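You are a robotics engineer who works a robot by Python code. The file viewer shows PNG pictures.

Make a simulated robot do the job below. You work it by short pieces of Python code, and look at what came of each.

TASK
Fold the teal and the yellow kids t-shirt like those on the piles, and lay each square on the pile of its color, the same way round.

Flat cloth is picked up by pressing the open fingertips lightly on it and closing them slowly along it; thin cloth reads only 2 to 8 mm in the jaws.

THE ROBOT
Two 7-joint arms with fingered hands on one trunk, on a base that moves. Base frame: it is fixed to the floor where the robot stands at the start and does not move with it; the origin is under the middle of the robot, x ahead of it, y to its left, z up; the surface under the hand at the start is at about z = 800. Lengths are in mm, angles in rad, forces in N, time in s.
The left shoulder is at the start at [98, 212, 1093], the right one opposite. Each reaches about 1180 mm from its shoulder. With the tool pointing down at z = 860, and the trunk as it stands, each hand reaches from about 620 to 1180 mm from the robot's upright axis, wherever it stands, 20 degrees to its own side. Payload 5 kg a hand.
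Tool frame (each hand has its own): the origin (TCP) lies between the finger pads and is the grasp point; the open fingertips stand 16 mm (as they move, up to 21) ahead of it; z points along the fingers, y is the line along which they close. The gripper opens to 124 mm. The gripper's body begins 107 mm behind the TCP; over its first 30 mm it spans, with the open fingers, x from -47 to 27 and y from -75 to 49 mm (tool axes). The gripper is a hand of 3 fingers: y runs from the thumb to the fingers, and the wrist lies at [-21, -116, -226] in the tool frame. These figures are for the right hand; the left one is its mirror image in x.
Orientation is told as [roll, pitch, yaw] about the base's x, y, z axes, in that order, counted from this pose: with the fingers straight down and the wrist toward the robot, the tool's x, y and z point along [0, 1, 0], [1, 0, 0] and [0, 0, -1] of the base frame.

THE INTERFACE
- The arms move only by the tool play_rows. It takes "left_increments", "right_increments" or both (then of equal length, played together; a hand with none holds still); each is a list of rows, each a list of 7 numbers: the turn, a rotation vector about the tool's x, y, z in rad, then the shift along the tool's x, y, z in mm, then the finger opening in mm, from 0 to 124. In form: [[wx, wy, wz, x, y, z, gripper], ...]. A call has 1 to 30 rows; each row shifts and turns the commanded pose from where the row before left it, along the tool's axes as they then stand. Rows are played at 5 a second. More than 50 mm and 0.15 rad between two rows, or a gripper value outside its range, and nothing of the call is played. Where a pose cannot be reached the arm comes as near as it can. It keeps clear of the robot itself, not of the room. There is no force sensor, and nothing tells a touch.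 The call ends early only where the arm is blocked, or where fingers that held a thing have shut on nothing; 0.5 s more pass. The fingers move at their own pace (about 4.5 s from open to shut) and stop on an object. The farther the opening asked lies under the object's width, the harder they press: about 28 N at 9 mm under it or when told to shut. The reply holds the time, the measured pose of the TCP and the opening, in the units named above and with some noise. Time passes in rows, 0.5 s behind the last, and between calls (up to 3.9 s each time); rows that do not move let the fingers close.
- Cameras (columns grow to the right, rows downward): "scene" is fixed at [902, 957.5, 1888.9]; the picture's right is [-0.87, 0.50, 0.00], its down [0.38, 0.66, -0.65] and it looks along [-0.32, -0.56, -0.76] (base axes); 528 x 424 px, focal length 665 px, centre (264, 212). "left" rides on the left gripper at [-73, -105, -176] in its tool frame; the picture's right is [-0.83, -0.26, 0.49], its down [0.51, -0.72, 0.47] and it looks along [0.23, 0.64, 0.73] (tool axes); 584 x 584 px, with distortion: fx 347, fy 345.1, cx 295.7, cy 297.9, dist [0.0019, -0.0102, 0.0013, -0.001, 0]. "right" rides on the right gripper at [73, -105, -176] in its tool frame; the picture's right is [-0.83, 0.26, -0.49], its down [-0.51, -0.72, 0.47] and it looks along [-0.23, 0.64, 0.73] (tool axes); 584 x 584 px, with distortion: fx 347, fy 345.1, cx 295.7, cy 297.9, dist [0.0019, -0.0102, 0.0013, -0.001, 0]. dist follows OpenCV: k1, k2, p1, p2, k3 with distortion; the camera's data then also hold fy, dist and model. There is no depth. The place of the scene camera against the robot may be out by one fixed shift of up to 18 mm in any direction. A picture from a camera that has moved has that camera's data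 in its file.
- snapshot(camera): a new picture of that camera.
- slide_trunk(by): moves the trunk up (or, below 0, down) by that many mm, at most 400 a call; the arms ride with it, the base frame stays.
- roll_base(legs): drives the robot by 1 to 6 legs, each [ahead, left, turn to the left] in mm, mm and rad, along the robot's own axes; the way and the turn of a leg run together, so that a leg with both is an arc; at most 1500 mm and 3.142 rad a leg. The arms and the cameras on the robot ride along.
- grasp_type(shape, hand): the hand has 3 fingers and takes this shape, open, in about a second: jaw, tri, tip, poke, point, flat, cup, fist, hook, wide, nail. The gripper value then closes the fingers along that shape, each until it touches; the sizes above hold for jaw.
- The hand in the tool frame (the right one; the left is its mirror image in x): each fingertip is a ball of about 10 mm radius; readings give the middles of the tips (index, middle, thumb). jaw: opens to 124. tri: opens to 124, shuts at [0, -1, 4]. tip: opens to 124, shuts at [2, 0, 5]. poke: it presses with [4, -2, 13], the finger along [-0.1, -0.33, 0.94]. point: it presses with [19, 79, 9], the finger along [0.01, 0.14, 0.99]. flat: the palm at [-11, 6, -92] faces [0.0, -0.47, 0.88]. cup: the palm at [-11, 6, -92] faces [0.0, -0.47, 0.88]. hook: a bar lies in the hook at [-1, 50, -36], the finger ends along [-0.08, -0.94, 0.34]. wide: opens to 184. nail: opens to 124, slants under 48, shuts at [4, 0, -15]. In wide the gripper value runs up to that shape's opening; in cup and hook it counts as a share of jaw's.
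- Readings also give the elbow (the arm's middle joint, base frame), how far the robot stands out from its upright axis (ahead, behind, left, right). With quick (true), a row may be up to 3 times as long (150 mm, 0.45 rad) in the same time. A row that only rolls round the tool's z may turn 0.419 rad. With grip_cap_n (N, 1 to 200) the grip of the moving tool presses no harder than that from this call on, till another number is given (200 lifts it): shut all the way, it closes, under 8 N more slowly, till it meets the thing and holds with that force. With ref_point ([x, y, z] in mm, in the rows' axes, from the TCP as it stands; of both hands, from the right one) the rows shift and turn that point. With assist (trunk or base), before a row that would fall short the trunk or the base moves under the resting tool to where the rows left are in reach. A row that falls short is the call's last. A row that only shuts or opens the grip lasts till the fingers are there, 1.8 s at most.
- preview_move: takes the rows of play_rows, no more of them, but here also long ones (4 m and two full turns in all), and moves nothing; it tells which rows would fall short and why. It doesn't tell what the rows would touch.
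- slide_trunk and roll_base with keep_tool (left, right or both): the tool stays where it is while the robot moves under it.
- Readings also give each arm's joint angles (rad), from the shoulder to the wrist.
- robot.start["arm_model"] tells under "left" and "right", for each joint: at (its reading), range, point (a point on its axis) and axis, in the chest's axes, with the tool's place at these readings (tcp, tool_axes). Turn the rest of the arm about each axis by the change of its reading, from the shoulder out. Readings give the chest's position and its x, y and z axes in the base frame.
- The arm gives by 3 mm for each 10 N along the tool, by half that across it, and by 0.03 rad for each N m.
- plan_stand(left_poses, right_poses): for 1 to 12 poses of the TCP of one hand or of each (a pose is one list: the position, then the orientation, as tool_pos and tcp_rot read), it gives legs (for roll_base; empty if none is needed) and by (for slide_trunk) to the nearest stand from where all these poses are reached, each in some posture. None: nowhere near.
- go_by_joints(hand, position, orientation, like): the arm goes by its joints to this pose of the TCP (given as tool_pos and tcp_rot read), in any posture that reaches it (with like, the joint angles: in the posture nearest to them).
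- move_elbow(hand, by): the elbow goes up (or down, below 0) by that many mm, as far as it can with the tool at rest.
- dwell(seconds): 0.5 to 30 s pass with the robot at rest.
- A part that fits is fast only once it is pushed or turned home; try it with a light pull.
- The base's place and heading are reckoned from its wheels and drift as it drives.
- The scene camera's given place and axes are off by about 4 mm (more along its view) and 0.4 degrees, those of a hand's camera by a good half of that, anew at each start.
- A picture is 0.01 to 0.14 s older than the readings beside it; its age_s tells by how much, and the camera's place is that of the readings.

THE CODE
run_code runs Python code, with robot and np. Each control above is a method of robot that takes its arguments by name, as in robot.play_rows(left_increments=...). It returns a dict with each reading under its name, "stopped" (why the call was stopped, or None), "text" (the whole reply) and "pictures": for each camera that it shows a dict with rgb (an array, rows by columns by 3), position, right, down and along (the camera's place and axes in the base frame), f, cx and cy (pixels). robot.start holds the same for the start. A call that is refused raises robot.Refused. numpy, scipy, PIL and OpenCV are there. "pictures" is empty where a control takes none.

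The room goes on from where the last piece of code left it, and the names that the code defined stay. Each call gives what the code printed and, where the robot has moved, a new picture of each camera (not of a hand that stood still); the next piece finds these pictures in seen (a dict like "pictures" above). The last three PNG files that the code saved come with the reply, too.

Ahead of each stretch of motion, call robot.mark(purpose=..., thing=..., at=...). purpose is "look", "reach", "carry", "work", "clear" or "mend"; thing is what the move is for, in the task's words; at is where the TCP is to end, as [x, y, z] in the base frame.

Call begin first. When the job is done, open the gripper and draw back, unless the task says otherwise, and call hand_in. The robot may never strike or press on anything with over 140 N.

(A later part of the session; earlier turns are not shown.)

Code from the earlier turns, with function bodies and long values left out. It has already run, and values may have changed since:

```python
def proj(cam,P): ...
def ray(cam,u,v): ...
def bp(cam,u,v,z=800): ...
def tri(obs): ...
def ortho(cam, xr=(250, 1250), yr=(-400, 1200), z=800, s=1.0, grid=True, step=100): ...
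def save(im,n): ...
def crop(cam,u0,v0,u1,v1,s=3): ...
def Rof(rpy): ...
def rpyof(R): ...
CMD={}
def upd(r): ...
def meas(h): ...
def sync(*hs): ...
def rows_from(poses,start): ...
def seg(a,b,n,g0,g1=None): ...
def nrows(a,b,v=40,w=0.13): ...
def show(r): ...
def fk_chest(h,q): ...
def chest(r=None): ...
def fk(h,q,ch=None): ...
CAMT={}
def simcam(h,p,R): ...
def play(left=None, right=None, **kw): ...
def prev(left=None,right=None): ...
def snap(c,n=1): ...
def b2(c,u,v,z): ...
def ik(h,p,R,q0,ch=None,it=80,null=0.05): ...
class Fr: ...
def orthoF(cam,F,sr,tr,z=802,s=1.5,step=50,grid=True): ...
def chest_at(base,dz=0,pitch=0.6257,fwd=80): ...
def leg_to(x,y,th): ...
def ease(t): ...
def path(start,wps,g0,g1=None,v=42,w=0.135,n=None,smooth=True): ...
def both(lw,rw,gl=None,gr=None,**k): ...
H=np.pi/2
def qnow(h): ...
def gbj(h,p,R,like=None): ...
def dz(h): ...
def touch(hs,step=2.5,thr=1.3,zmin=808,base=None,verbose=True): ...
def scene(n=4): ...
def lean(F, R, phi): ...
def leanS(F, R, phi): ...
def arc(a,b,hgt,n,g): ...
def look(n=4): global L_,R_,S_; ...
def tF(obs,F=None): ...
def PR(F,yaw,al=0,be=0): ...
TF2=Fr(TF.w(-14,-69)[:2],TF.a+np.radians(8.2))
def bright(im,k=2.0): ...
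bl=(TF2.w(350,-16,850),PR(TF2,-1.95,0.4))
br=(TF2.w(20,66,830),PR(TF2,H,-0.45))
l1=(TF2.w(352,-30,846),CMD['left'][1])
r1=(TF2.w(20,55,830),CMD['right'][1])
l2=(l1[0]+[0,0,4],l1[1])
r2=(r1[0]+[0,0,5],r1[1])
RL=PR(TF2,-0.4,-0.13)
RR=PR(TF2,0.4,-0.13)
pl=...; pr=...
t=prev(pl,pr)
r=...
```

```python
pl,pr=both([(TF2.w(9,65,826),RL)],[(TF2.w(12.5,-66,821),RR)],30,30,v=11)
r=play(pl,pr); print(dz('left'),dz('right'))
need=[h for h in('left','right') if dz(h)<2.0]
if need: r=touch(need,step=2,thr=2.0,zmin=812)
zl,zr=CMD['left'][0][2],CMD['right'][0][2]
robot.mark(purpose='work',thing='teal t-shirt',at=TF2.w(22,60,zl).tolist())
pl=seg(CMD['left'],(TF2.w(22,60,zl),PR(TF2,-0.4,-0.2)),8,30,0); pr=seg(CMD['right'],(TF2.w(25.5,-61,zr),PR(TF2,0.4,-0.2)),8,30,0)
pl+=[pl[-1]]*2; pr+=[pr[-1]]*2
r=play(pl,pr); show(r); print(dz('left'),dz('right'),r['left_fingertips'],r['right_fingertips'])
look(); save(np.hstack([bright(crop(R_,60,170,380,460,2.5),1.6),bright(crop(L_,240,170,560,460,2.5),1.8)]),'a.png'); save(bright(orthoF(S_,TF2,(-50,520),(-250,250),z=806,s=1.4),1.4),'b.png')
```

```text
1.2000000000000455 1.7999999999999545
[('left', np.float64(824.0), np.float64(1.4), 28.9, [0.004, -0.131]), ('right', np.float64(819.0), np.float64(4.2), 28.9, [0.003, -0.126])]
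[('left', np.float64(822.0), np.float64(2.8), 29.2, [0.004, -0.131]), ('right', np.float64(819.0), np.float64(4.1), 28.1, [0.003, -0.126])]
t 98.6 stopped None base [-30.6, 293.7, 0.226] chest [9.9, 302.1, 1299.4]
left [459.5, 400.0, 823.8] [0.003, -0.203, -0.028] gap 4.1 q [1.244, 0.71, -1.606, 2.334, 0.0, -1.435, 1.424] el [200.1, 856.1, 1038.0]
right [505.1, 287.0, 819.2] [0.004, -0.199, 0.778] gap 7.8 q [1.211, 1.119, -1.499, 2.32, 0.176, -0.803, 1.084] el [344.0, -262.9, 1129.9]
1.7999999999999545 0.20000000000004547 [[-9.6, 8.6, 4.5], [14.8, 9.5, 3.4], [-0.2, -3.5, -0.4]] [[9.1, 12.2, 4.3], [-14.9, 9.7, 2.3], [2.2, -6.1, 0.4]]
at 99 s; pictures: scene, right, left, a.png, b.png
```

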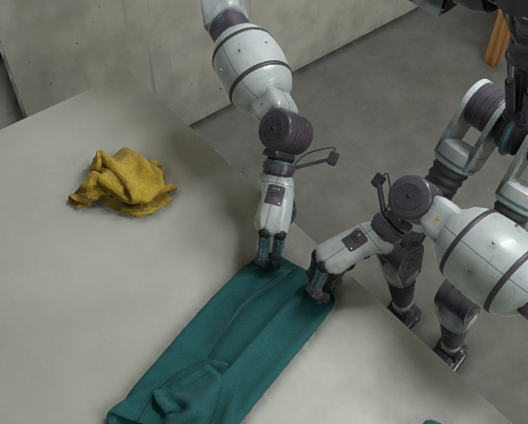

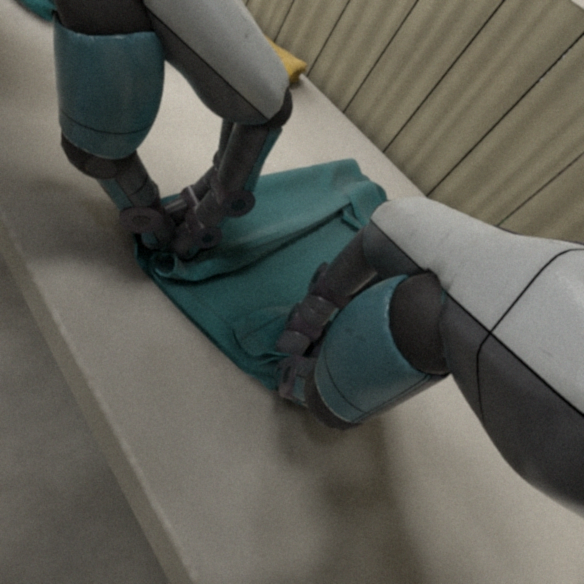

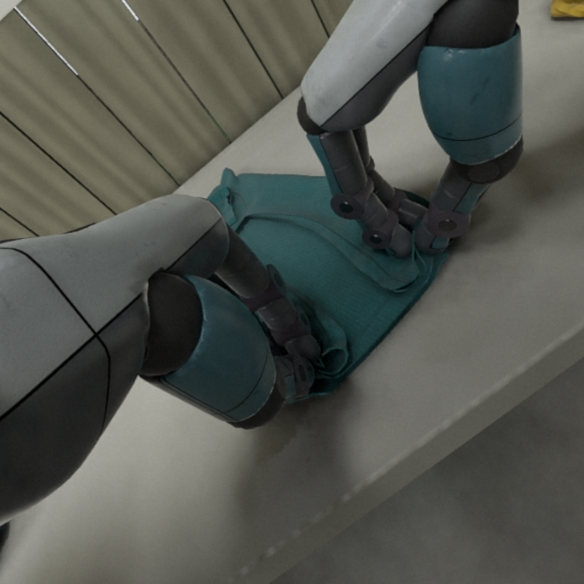

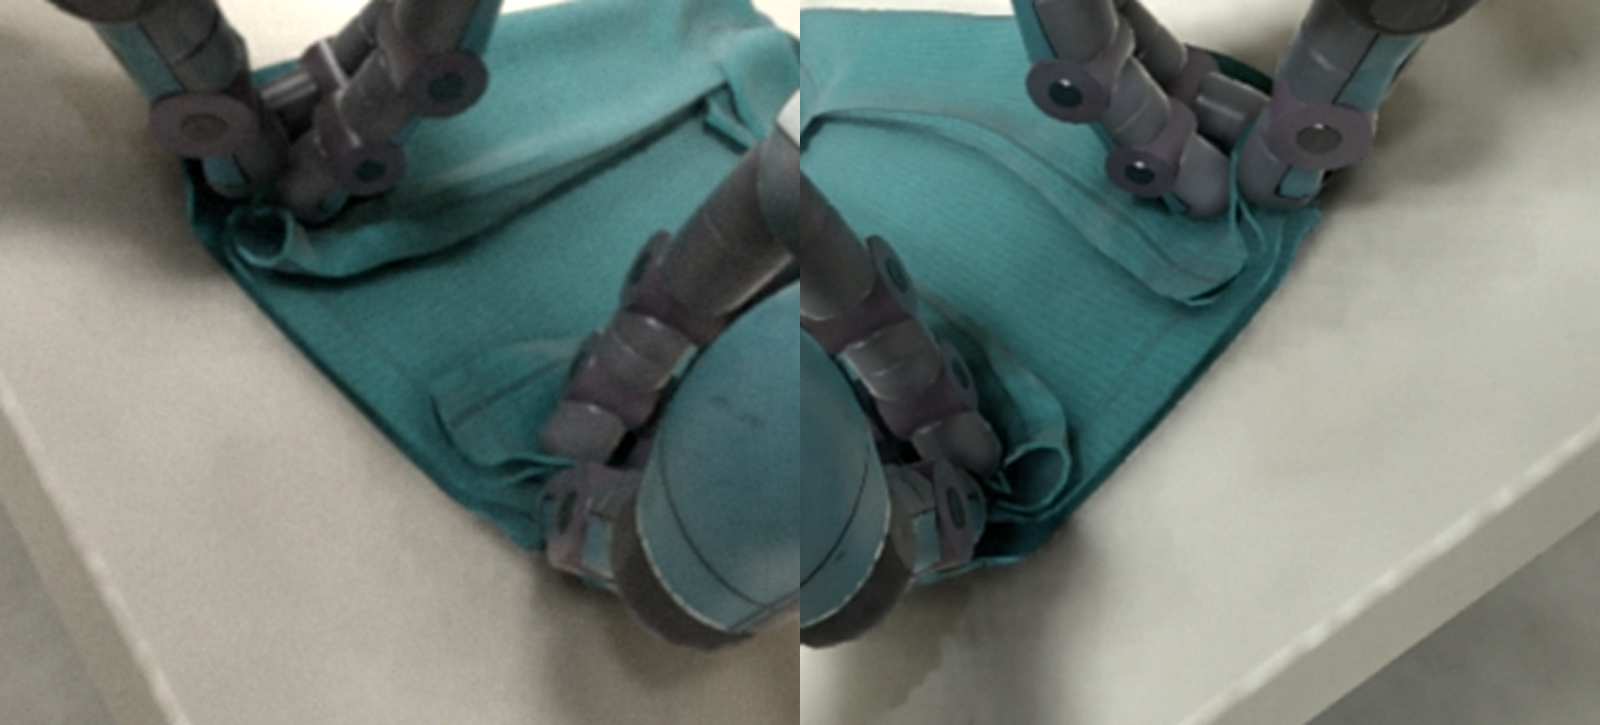

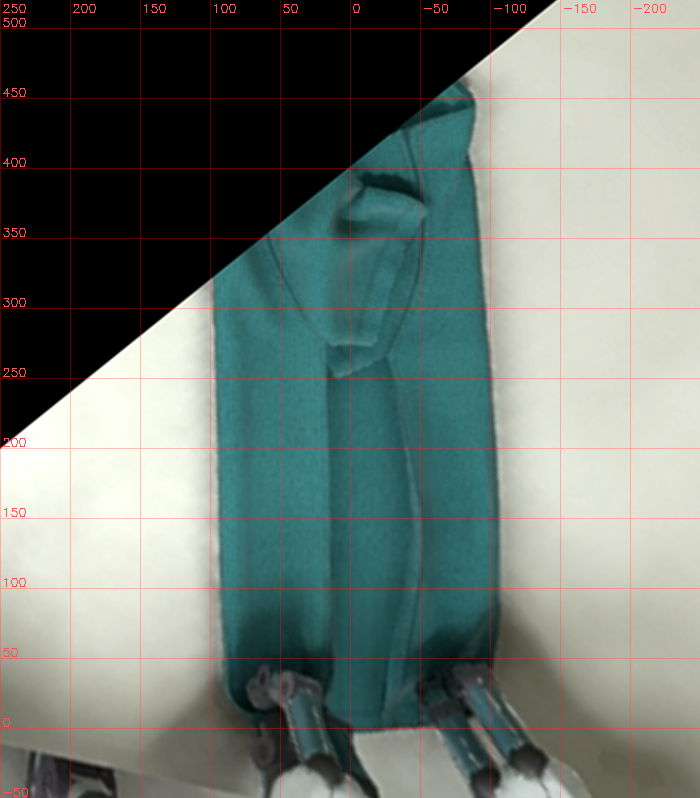

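```python
bl=(TF2.w(440,75,852),PR(TF2,-0.35,0.4)); br=(TF2.w(443,-54,848),PR(TF2,0.35,0.4))
AL=arc(CMD['left'],bl,150,22,0); AR=arc(CMD['right'],br,150,22,0)
t=prev(AL,AR); print(t)
if t.startswith('every'):
    robot.mark(purpose='work',thing='teal t-shirt',at=bl[0].tolist())
    r=play(AL[:10],AR[:10]); show(r)
    look(); save(np.hstack([bright(crop(R_,0,150,380,584,2),1.6),bright(crop(L_,204,150,584,584,2),1.8)]),'a.png')
```

```text
every row is in reach
left fingertips at the last pose, as now bent (base frame): [[850.0, 557.0, 846.0], [850.0, 581.0, 846.0], [841.0, 566.0, 854.0]]
right fingertips at the last pose, as now bent (base frame): [[895.0, 459.0, 838.0], [909.0, 440.0, 840.0], [887.0, 443.0, 848.0]]
t 101.8 stopped None base [-30.5, 293.7, 0.226] chest [11.0, 302.2, 1298.4]
left [628.2, 473.2, 983.7] [0.0, 0.061, -0.009] gap 3.3 q [1.611, 0.677, -1.325, 2.021, 0.827, -1.414, 1.063] el [284.0, 863.1, 1164.1]
right [677.0, 356.9, 978.8] [0.0, 0.061, 0.747] gap 5.9 q [1.716, 0.843, -1.442, 1.962, 1.051, -1.105, 0.67] el [478.9, -148.9, 1212.1]
at 102 s; pictures: scene, right, left, a.png
```

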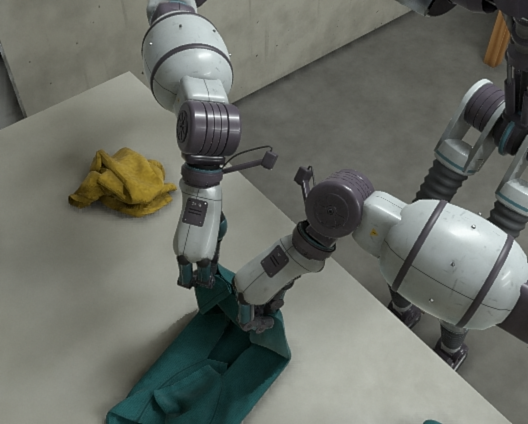

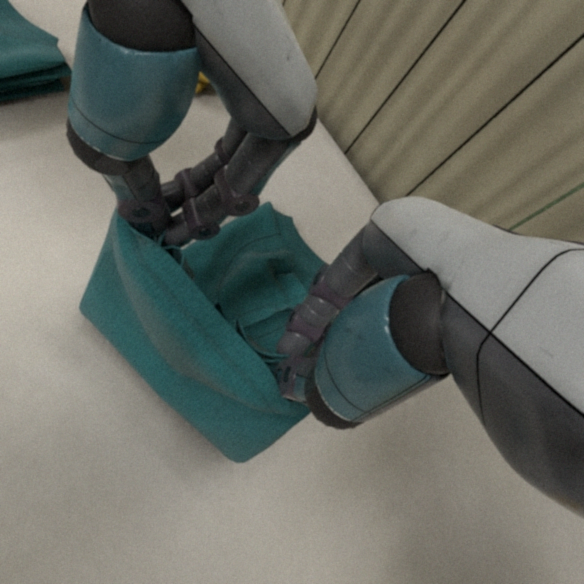

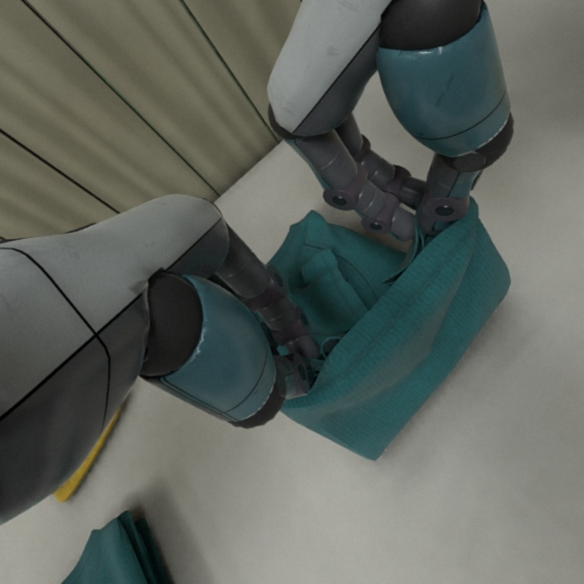

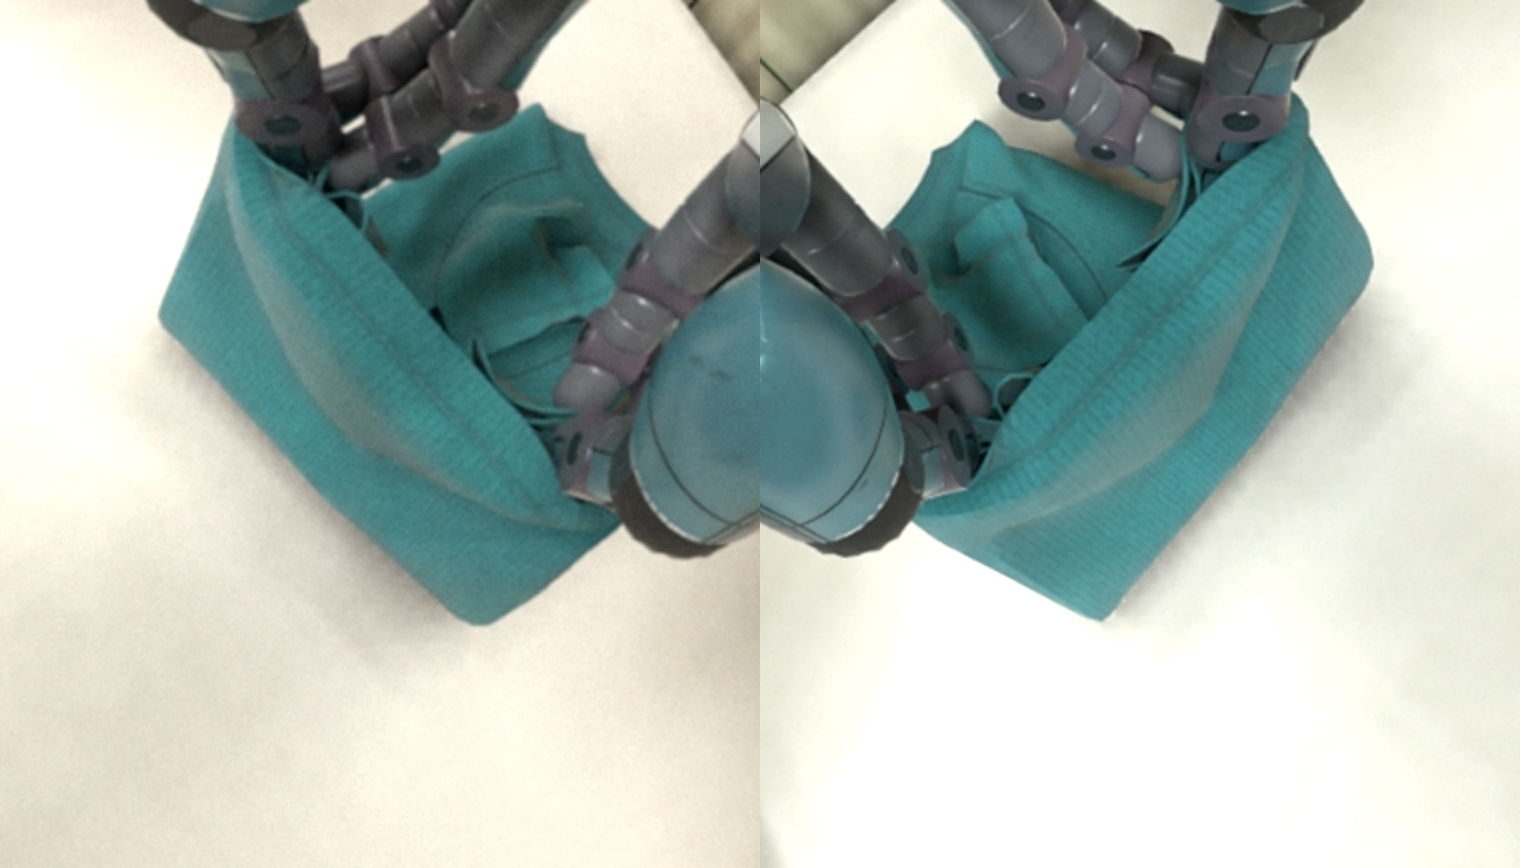

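```python
r=play(AL[10:],AR[10:]); show(r); print(dz('left'),dz('right'))
look(); save(np.hstack([bright(orthoF(L_,TF2,(180,540),(-140,140),z=820,s=2.5,step=20),1.5),bright(orthoF(R_,TF2,(180,540),(-140,140),z=818,s=2.5,step=20),1.3)]),'a.png'); save(bright(orthoF(S_,TF2,(100,520),(-200,200),z=815,s=2),1.4),'b.png')
```

```text
t 104.7 stopped None base [-30.5, 293.8, 0.226] chest [11.3, 302.6, 1298.8]
left [843.7, 566.5, 851.8] [-0.021, 0.393, 0.009] gap 3.3 q [1.634, 0.271, -1.307, 0.864, 1.148, -1.253, 0.372] el [397.0, 706.1, 1150.1]
right [893.5, 445.1, 845.8] [0.019, 0.396, 0.735] gap 3.7 q [1.696, 0.166, -1.426, 0.628, 1.365, -1.171, -0.044] el [537.0, 162.0, 1173.1]
-0.20000000000015916 -2.200000000000159
at 106 s; pictures: scene, right, left, a.png, b.png
```

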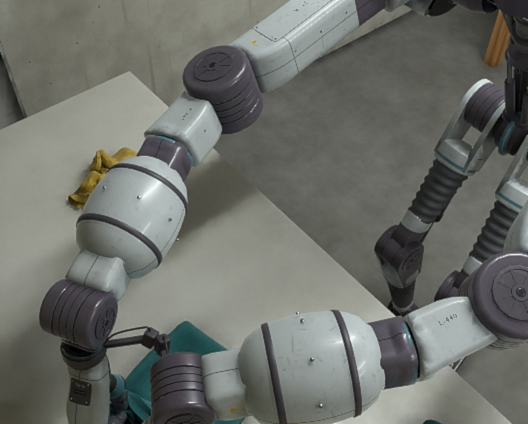

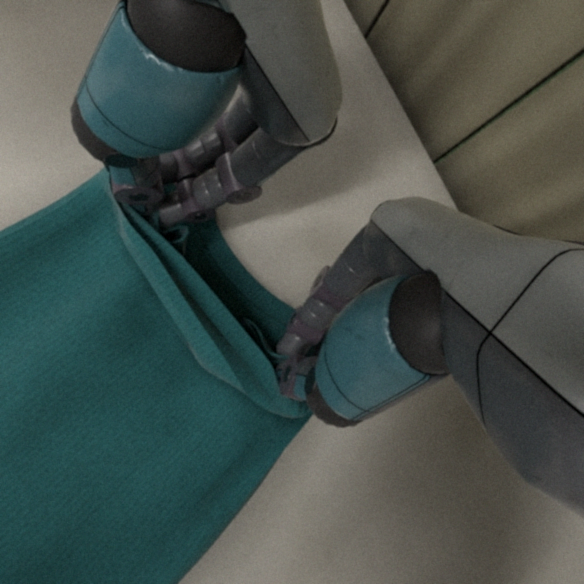

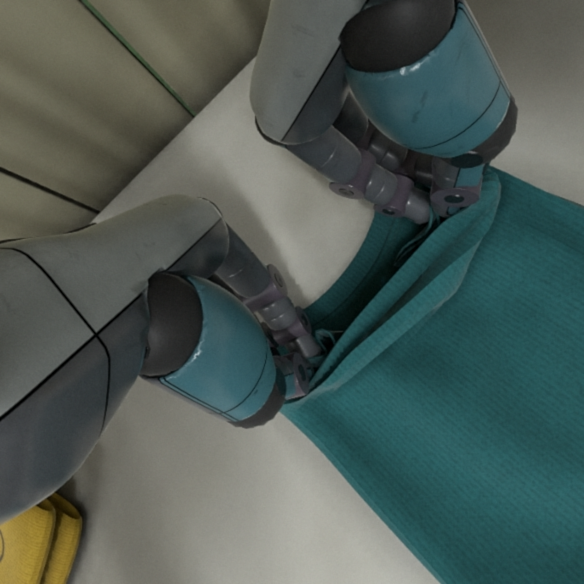

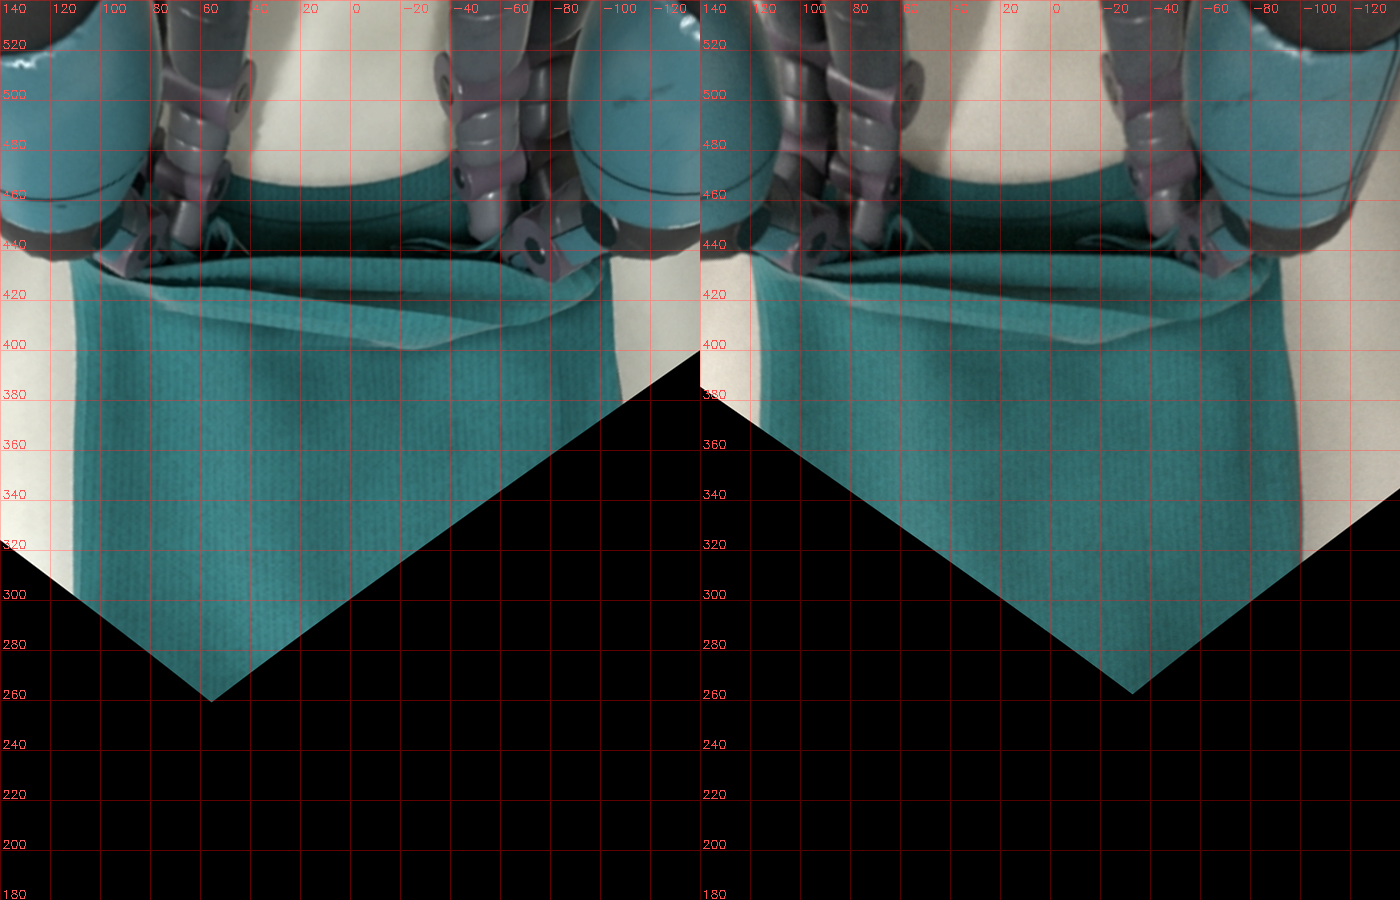

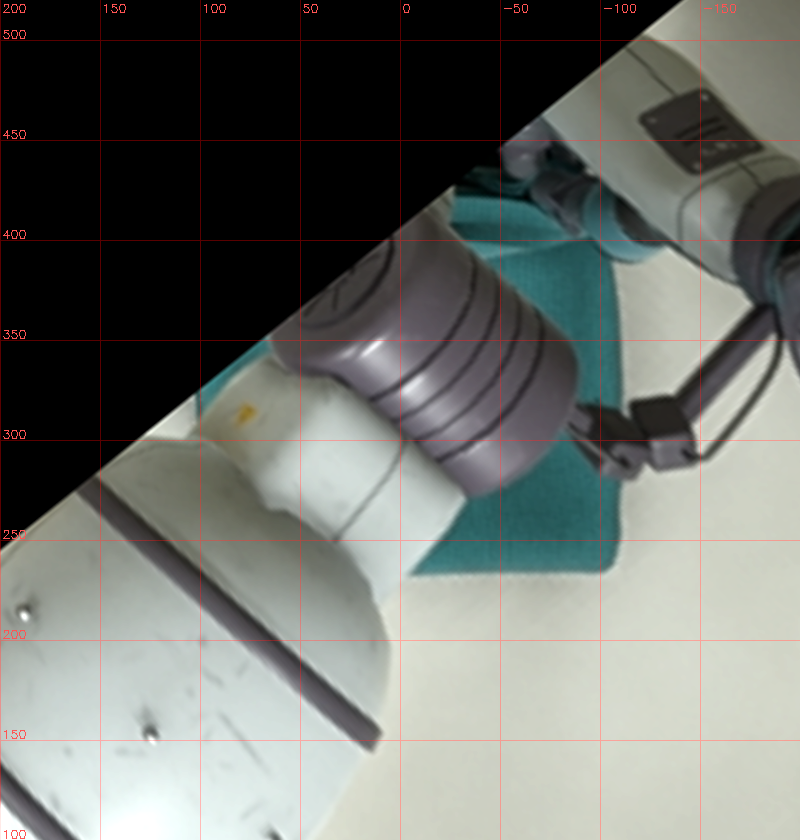

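```python
def campos(h,p,R): return p+R@CAMT[h]['position']
def clear(pl,pr):
    n=max(len(pl),len(pr)); pl=list(pl)+[pl[-1]]*(n-len(pl)); pr=list(pr)+[pr[-1]]*(n-len(pr))
    def balls(h,p,R):
        m=1 if h=='right' else -1
        B=[((73,-105,-176),26),((45,-105,-190),14),((-21,-116,-226),62),((-10,-60,-150),45),((-8,-10,-115),45),((-3,35,-70),30),((0,-45,-60),24),((-3,0,0),27)]
        return [(p+R@np.array([m*c[0],c[1],c[2]]),r) for c,r in B]
    return round(min(np.linalg.norm(a-b)-ra-rb for l,r in zip(pl,pr) for a,ra in balls('left',*l[:2]) for b,rb in balls('right',*r[:2])))
l1=(TF2.w(452,76,849),lean(TF2,PR(TF2,-0.35,0.4),0.2)); r1=(TF2.w(455,-55,845),lean(TF2,PR(TF2,0.35,0.4),-0.2))
pl=seg(CMD['left'],l1,3,0); pr=seg(CMD['right'],r1,3,0)
l2=(l1[0]+[0,0,5],l1[1]); r2=(r1[0]+[0,0,5],r1[1])
pl+=seg(l1,l2,5,0,20)+[(l2[0],l2[1],20)]; pr+=seg(r1,r2,5,0,20)+[(r2[0],r2[1],20)]
l3=(TF2.w(463,82,885),l1[1]); r3=(TF2.w(466,-62,882),r1[1])
pl+=seg(l2,l3,3,20); pr+=seg(r2,r3,3,20)
print(clear(pl[2:],pr[2:]),clear(pl[:1],pr[:1])); t=prev(pl,pr); print(t)
if t.startswith('every'):
    robot.mark(purpose='clear',thing='teal t-shirt',at=l3[0].tolist())
    r=play(pl,pr); show(r)
    look(); save(np.hstack([bright(orthoF(L_,TF2,(180,540),(-140,140),z=820,s=2.5,step=20),1.5),bright(orthoF(R_,TF2,(180,540),(-140,140),z=818,s=2.5,step=20),1.3)]),'a.png')
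```

```text
44 -13
every row is in reach
left fingertips at the last pose, as now bent (base frame): [[869.0, 571.0, 880.0], [868.0, 595.0, 877.0], [859.0, 581.0, 886.0]]
right fingertips at the last pose, as now bent (base frame): [[919.0, 460.0, 874.0], [930.0, 440.0, 873.0], [911.0, 444.0, 882.0]]
t 110.0 stopped None base [-30.6, 293.7, 0.226] chest [10.5, 302.4, 1298.9]
left [861.9, 580.0, 885.2] [-0.195, 0.325, -0.047] gap 19.2 q [1.632, 0.309, -1.213, 0.838, 1.267, -1.192, 0.276] el [389.0, 723.8, 1153.9]
right [917.3, 447.2, 880.9] [0.197, 0.326, 0.792] gap 18.5 q [1.717, 0.101, -1.272, 0.391, 1.492, -1.192, -0.262] el [536.0, 191.8, 1187.9]
at 110 s; pictures: scene, right, left, a.png
```

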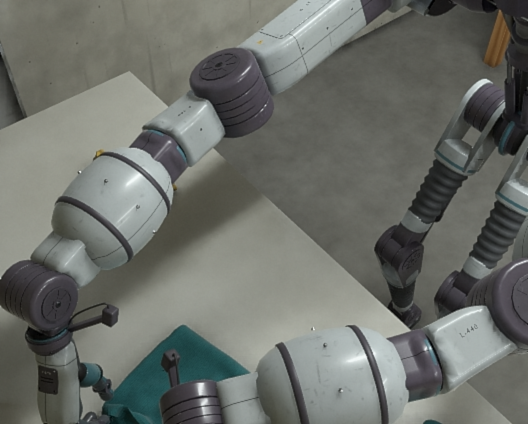

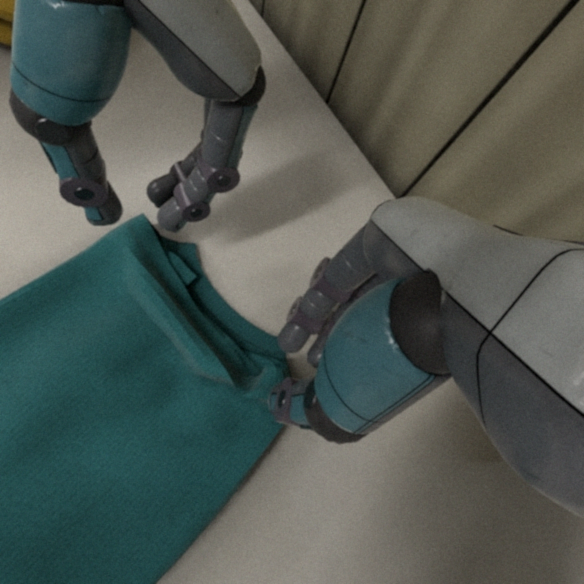

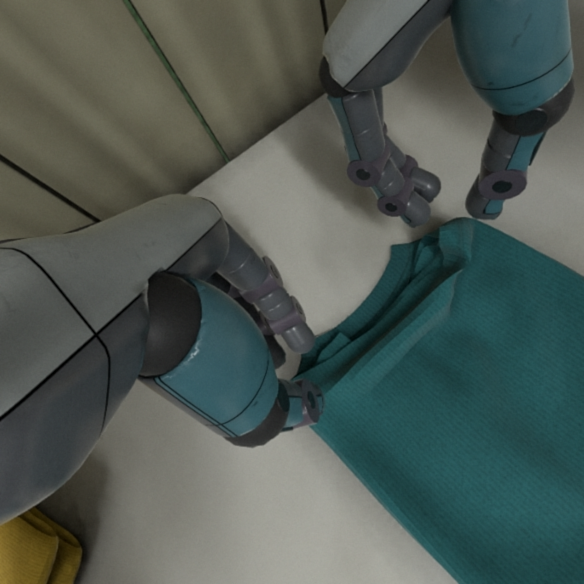

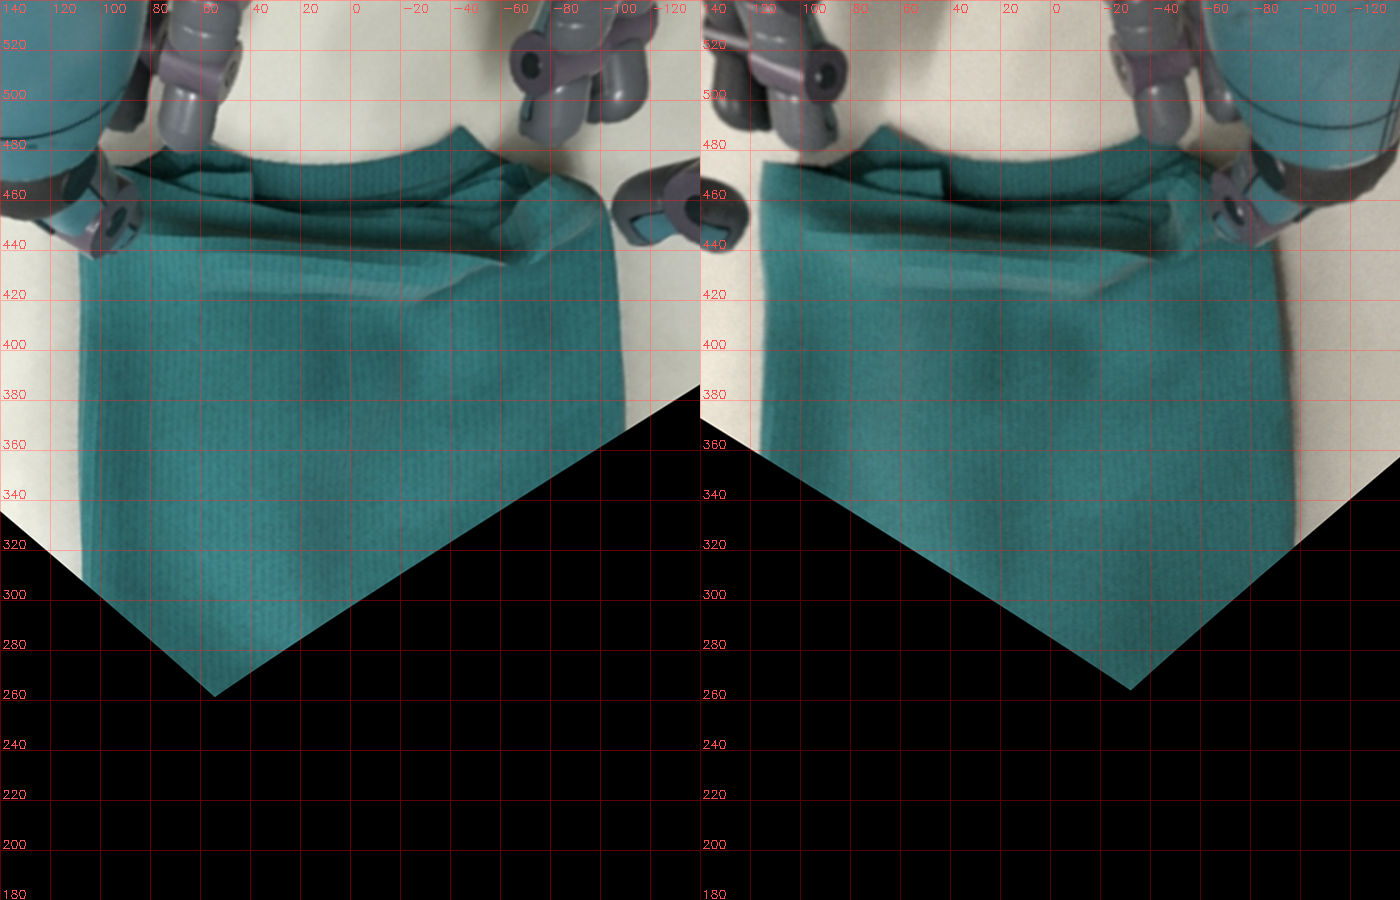

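```python
C0=np.array([362,0.])
pl,pr=both([(TF2.w(430,60,915),PR(TF2,0.1,0.15)),(TF2.w(370,8,900),PR(TF2,0.9,0)),(TF2.w(*C0,868),PR(TF2,1.1,-0.0)),(TF2.w(*C0,846),PR(TF2,1.1,-0.0))],
           [(TF2.w(420,-190,925),PR(TF2,0.5,0.15)),(TF2.w(330,-330,950),PR(TF2,0.7,0)),(TF2.w(320,-345,955),PR(TF2,0.7,0))],124,30,v=30,n=22)
pr=path(CMD['right'],[(TF2.w(420,-190,925),PR(TF2,0.5,0.15)),(TF2.w(320,-345,955),PR(TF2,0.7,0))],20,30,n=10)
print(len(pl),clear(pl,pr))
# the turn, previewed too
tl=seg(pl[-1][:2],(TF2.w(315,30,838),PR(TF2,-0.44)),14,124); tl+=seg(tl[-1][:2],(TF2.w(270,60,838),PR(TF2,-1.98)),14,124)
print(clear(tl,pr[-1:]))
print(prev(pl,pr)); print(prev(pl[3::4]+[pl[-1]]+tl[1::2]))
```

```text
22 74
144
Traceback (most recent call last):
  File "code45", line 10, in <module>
    print(prev(pl,pr)); print(prev(pl[3::4]+[pl[-1]]+tl[1::2]))
          ~~~~^^^^^^^
  File "code6", line 24, in prev
    return robot.preview_move(**a)['text']
           ~~~~~~~~~~~~~~~~~~^^^^^
Refused: give rows for one hand, or as many for the one as for the other
at 110 s; pictures: none, as the robot has not moved
```

```python
def prev(left=None,right=None):
    a={}; n=max(len(left or []),len(right or [])); k=int(np.ceil(n/30))
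    for h,P in(('left',left),('right',right)):
        if P:
            P=list(P)+[P[-1]]*(n-len(P)); P=P[::-1][::k][::-1]
            a[h+'_increments']=rows_from(P,CMD[h])
    t=robot.preview_move(**a)['text']
    return '\n'.join(l for l in t.split('\n') if 'fingertips' not in l)+(f' (every {k}. row)' if k>1 else '')
t=prev(pl+tl,pr); print(t)
if t.startswith('every'):
    robot.mark(purpose='reach',thing='teal t-shirt',at=TF2.w(*C0,836).tolist())
    r=play(pl,pr); show(r); print(dz('left'))
    r=touch(['left'],step=3,thr=0.8,zmin=824); print(r['left_fingertips'])
    look(); save(bright(orthoF(R_,TF2,(180,540),(-180,180),z=818,s=2.2,step=20),1.3),'a.png')
```

```text
every row is in reach (every 2. row)
t 114.8 stopped None base [-30.5, 293.7, 0.226] chest [10.6, 302.2, 1299.5]
left [797.8, 467.8, 846.5] [0.0, 0.004, 1.468] gap 105.1 q [1.56, 0.089, -1.375, 1.065, 0.614, -1.874, 2.121] el [413.0, 620.9, 1113.0]
right [884.2, 130.1, 954.9] [-0.002, 0.005, 1.07] gap 28.1 q [1.587, 0.911, -1.201, 1.271, 1.693, -1.028, -0.627] el [452.2, -179.8, 1189.1]
0.5
[('left', np.float64(843.0), np.float64(-0.2), 117.3, [0.0, 0.004])]
[('left', np.float64(840.0), np.float64(1.0), 117.3, [0.0, 0.004])]
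[[-8.8, 70.4, 4.2], [16.2, 72.1, 5.8], [-0.6, -72.5, 2.1]]
at 119 s; pictures: scene, right, left, a.png
```

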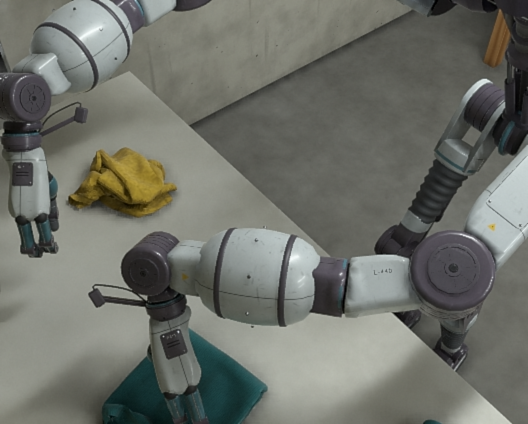

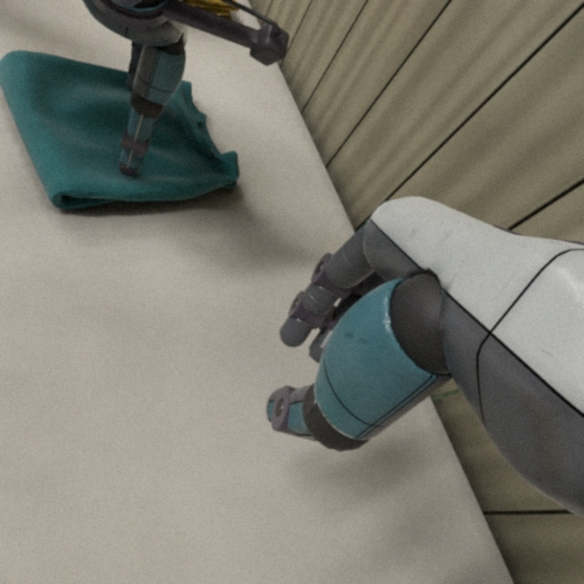

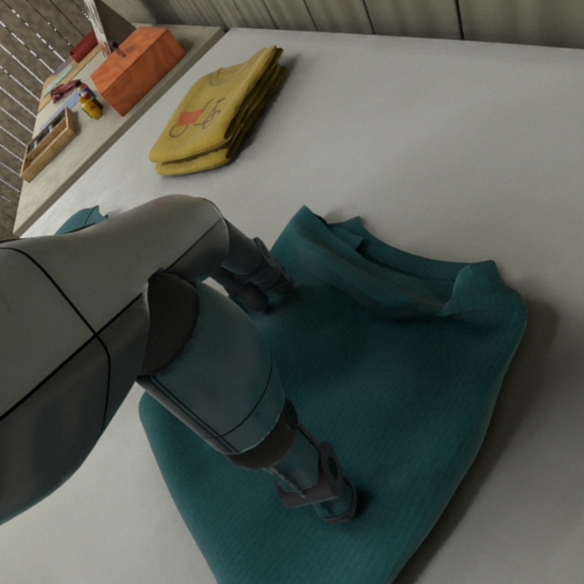

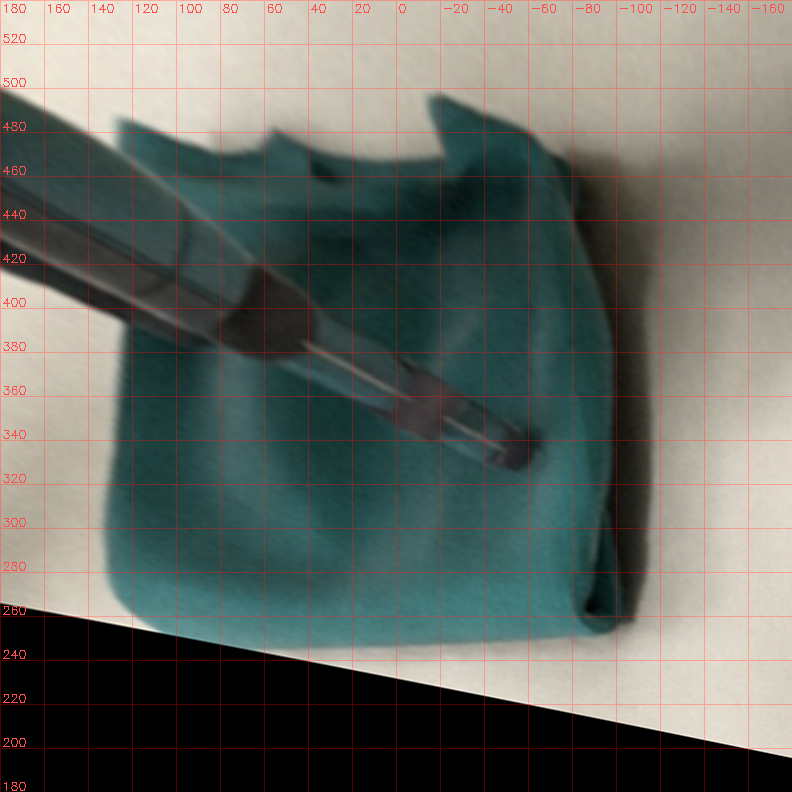

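```python
robot.mark(purpose='work',thing='teal t-shirt',at=TF2.w(280,60,835).tolist())
r=play([(TF2.w(*C0,835),PR(TF2,1.1,-0.045))]); print(dz('left'),r['left_fingertips'],r['left_tcp_rot'])
if dz('left')<1.0: r=touch(['left'],step=2,thr=1.0,zmin=826)
zt=CMD['left'][0][2]
C1=np.array([280,60.]); N=26
tl=[(TF2.w(*(C0+(C1-C0)*k/N),zt),PR(TF2,1.1-3.08*k/N,-0.045),124) for k in range(1,N+1)]
r=play(tl[:7]); print(dz('left'),r['left_tcp_rot'])
look()
```

```text
Traceback (most recent call last):
  File "code47", line 3, in <module>
    r=play([(TF2.w(*C0,835),PR(TF2,1.1,-0.045))]); print(dz('left'),r['left_fingertips'],r['left_tcp_rot'])
  File "code6", line 12, in play
    if P[h]: a[h+'_increments']=rows_from(P[h][i:i+30],CMD[h])
                                ~~~~~~~~~^^^^^^^^^^^^^^^^^^^^^
  File "code4", line 18, in rows_from
    for (q,Q,g) in poses:
        ^^^^^^^
ValueError: not enough values to unpack (expected 3, got 2)
at 119 s; pictures: none, as the robot has not moved
```

```python
r=play([(TF2.w(*C0,835),PR(TF2,1.1,-0.045),124)]); print(dz('left'),r['left_fingertips'],r['left_tcp_rot'])
if dz('left')<1.0: r=touch(['left'],step=2,thr=1.0,zmin=826)
zt=CMD['left'][0][2]
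C1=np.array([280,60.]); N=26
tl=[(TF2.w(*(C0+(C1-C0)*k/N),zt),PR(TF2,1.1-3.08*k/N,-0.045),124) for k in range(1,N+1)]
r=play(tl[:7]); print(dz('left'),r['left_tcp_rot'])
look()
```

```text
0.7000000000000455 [[-8.8, 70.4, 4.2], [16.2, 72.1, 5.8], [-0.6, -72.5, 2.1]] [0.0, -0.044, 1.468]
[('left', np.float64(833.0), np.float64(0.8), 117.3, [-0.002, -0.042])]
[('left', np.float64(831.0), np.float64(0.8), 116.9, [0.0, -0.042])]
[('left', np.float64(829.0), np.float64(1.4), 116.9, [-0.002, -0.04])]
1.6000000000000227 [-0.002, -0.045, 0.642]
at 128 s; pictures: scene, left
```

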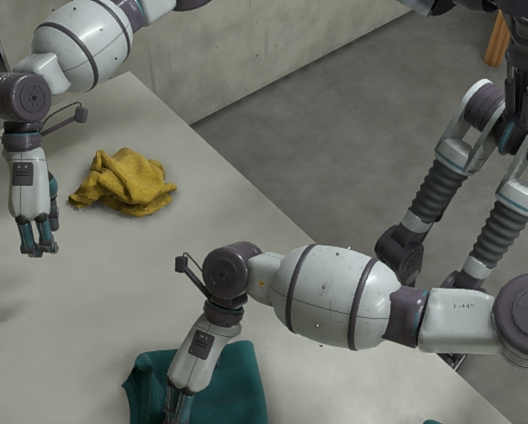

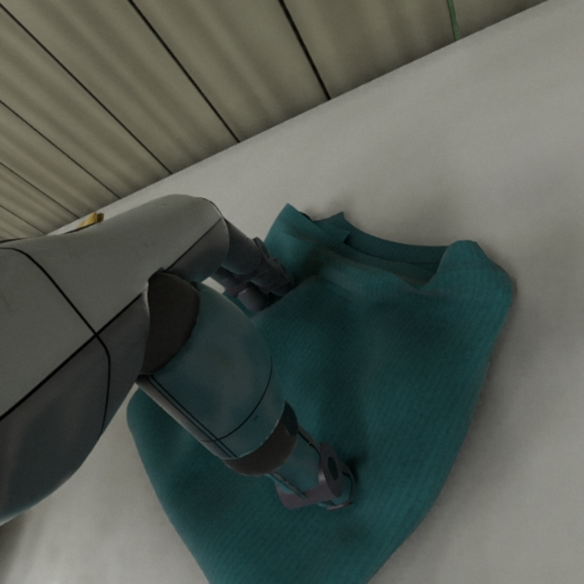

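```python
r=play(tl[7:]); print(dz('left'),r['left_tcp_rot'])
robot.mark(purpose='clear',thing='teal t-shirt',at=TF2.w(*C1,900).tolist())
pl=path(CMD['left'],[(TF2.w(*C1,870),CMD['left'][1]),(TF2.w(*(C1+[10,10]),925),PR(TF2,-1.7,0))],124,110,v=25)
r=play(pl); show(r)
look(); save(bright(orthoF(L_,TF2,(100,460),(-120,240),z=820,s=2.2,step=20),1.5),'a.png'); save(bright(orthoF(R_,TF2,(100,460),(-120,240),z=815,s=2.2,step=20),1.3),'b.png')
```

```text
1.8999999999999773 [0.005, -0.044, -1.607]
t 136.4 stopped None base [-30.5, 293.7, 0.226] chest [11.1, 302.2, 1300.0]
left [705.9, 506.4, 925.3] [-0.004, -0.005, -1.328] gap 109.9 q [1.785, 0.614, -1.607, 1.436, 1.96, -0.967, -0.916] el [320.0, 844.0, 1221.1]
right [884.4, 129.8, 954.1] [0.0, 0.005, 1.07] gap 28.1 q [1.587, 0.911, -1.201, 1.271, 1.693, -1.028, -0.627] el [452.0, -179.9, 1189.0]
at 136 s; pictures: scene, left, a.png, b.png
```

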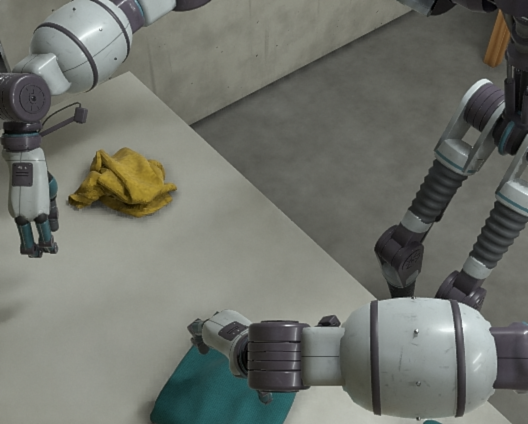

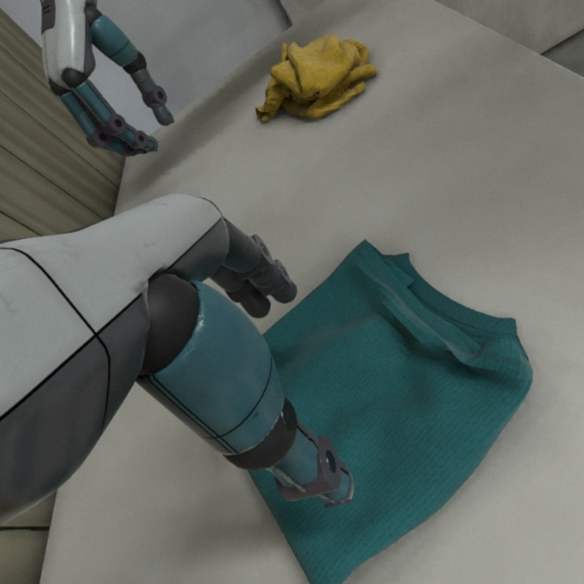

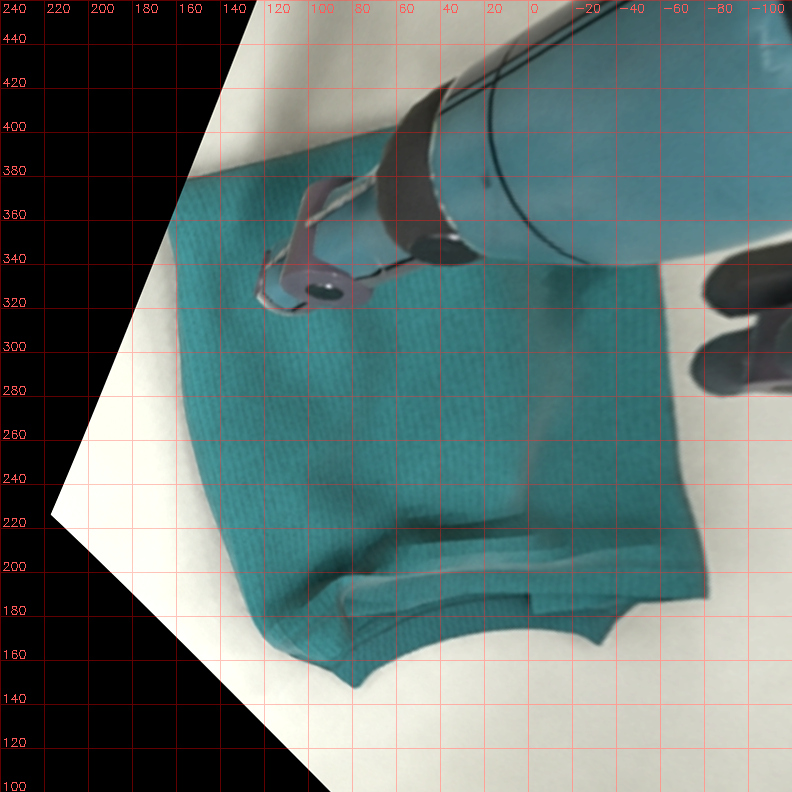

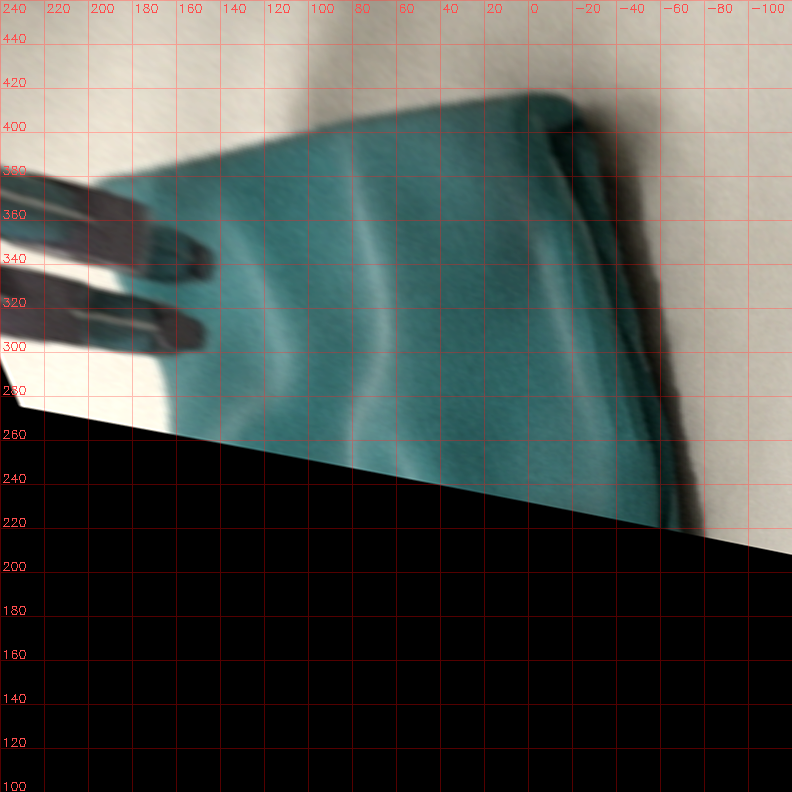

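```python
PF=Fr(TF2.w(398,68)[:2],TF2.a+np.radians(11))
Lq=simcam('left',np.array([439.4,805.5,1169.9]),Rof([0,0,0.907]))
cq={n:bp(Lq,*uv,832)[:2] for n,uv in dict(bl=(351.5,471),br=(505,485),tl=(353,332),tr=(482,316),cl=(379,316),cr=(445.5,307)).items()}
print({k:v.round() for k,v in cq.items()})
d=(cq['tl']+cq['tr']-cq['bl']-cq['br']); QF=Fr((cq['bl']+cq['br'])/2,np.arctan2(d[1],d[0])); print(QF.o,np.degrees(QF.a),{k:QF.l(v).round() for k,v in cq.items()})
def pair(F,s,t0,half,z,al,yaw=0.2,sl=0.24,dzr=-3):
    return (F.w(s,t0+half,z),lean(F,PR(F,-yaw,al),sl)),(F.w(s,t0-half,z+dzr),lean(F,PR(F,yaw,al),-sl))
hl,hr=pair(PF,-18,0,66,880,0.1)
pl,pr=both([(TF2.w(340,110,925),PR(TF2,-0.8,0.05)),hl],[(TF2.w(380,-120,935),PR(TF2,0.55,0.05)),hr],46,46,v=35)
print(len(pl),clear(pl,pr),prev(pl,pr))
W=[pair(PF,-18,0,66,830,0.1),pair(PF,-90,0,66,960,0),pair(PF,-170,0,66,1110,-0.05),pair(QF,275,0,66,1110,-0.05),pair(QF,215,0,66,1055,-0.15),pair(QF,100,0,66,975,-0.35),pair(QF,-8,0,66,864,-0.7),pair(QF,-60,0,75,900,-0.7)]
a=pl[-1:]; b=pr[-1:]
for w in W:
    a+=seg(a[-1][:2],w[0],3,0); b+=seg(b[-1][:2],w[1],3,0)
print(clear(a,b),prev(pl[3::4]+a,pr[3::4]+b))
```

```text
{'bl': array([368., 875.]), 'br': array([454., 707.]), 'tl': array([558., 978.]), 'tr': array([650., 802.]), 'cl': array([600., 948.]), 'cr': array([649., 855.])}
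[410.91246803 791.062232  ] 27.1498018400243 {'bl': array([ 0., 94.]), 'br': array([ -0., -94.]), 'tl': array([216.,  99.]), 'tr': array([218., -99.]), 'cl': array([240.,  53.]), 'cr': array([241., -52.])}
13 63 every row is in reach
48 every row is in reach
at 136 s; pictures: scene
```

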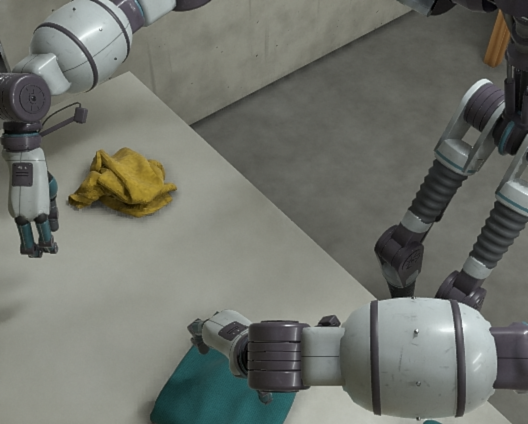

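```python
robot.mark(purpose='reach',thing='teal t-shirt',at=hl[0].tolist())
r=play(pl,pr); show(r)
look(); save(np.hstack([bright(orthoF(L_,PF,(-220,60),(-140,140),z=818,s=2.5,step=20),1.5),bright(orthoF(R_,PF,(-220,60),(-140,140),z=815,s=2.5,step=20),1.3)]),'a.png')
```

```text
t 139.6 stopped None base [-30.6, 293.6, 0.226] chest [10.3, 302.0, 1298.9]
left [756.1, 589.6, 880.8] [-0.234, 0.052, 0.348] gap 45.9 q [1.817, 0.7, -1.773, 1.614, 0.895, -0.869, 1.421] el [291.0, 873.1, 1230.1]
right [825.6, 477.8, 876.2] [0.236, 0.049, 0.78] gap 45.1 q [1.574, 0.471, -1.332, 1.23, 1.342, -0.885, 0.218] el [520.9, 11.9, 1133.9]
at 140 s; pictures: scene, right, left, a.png
```

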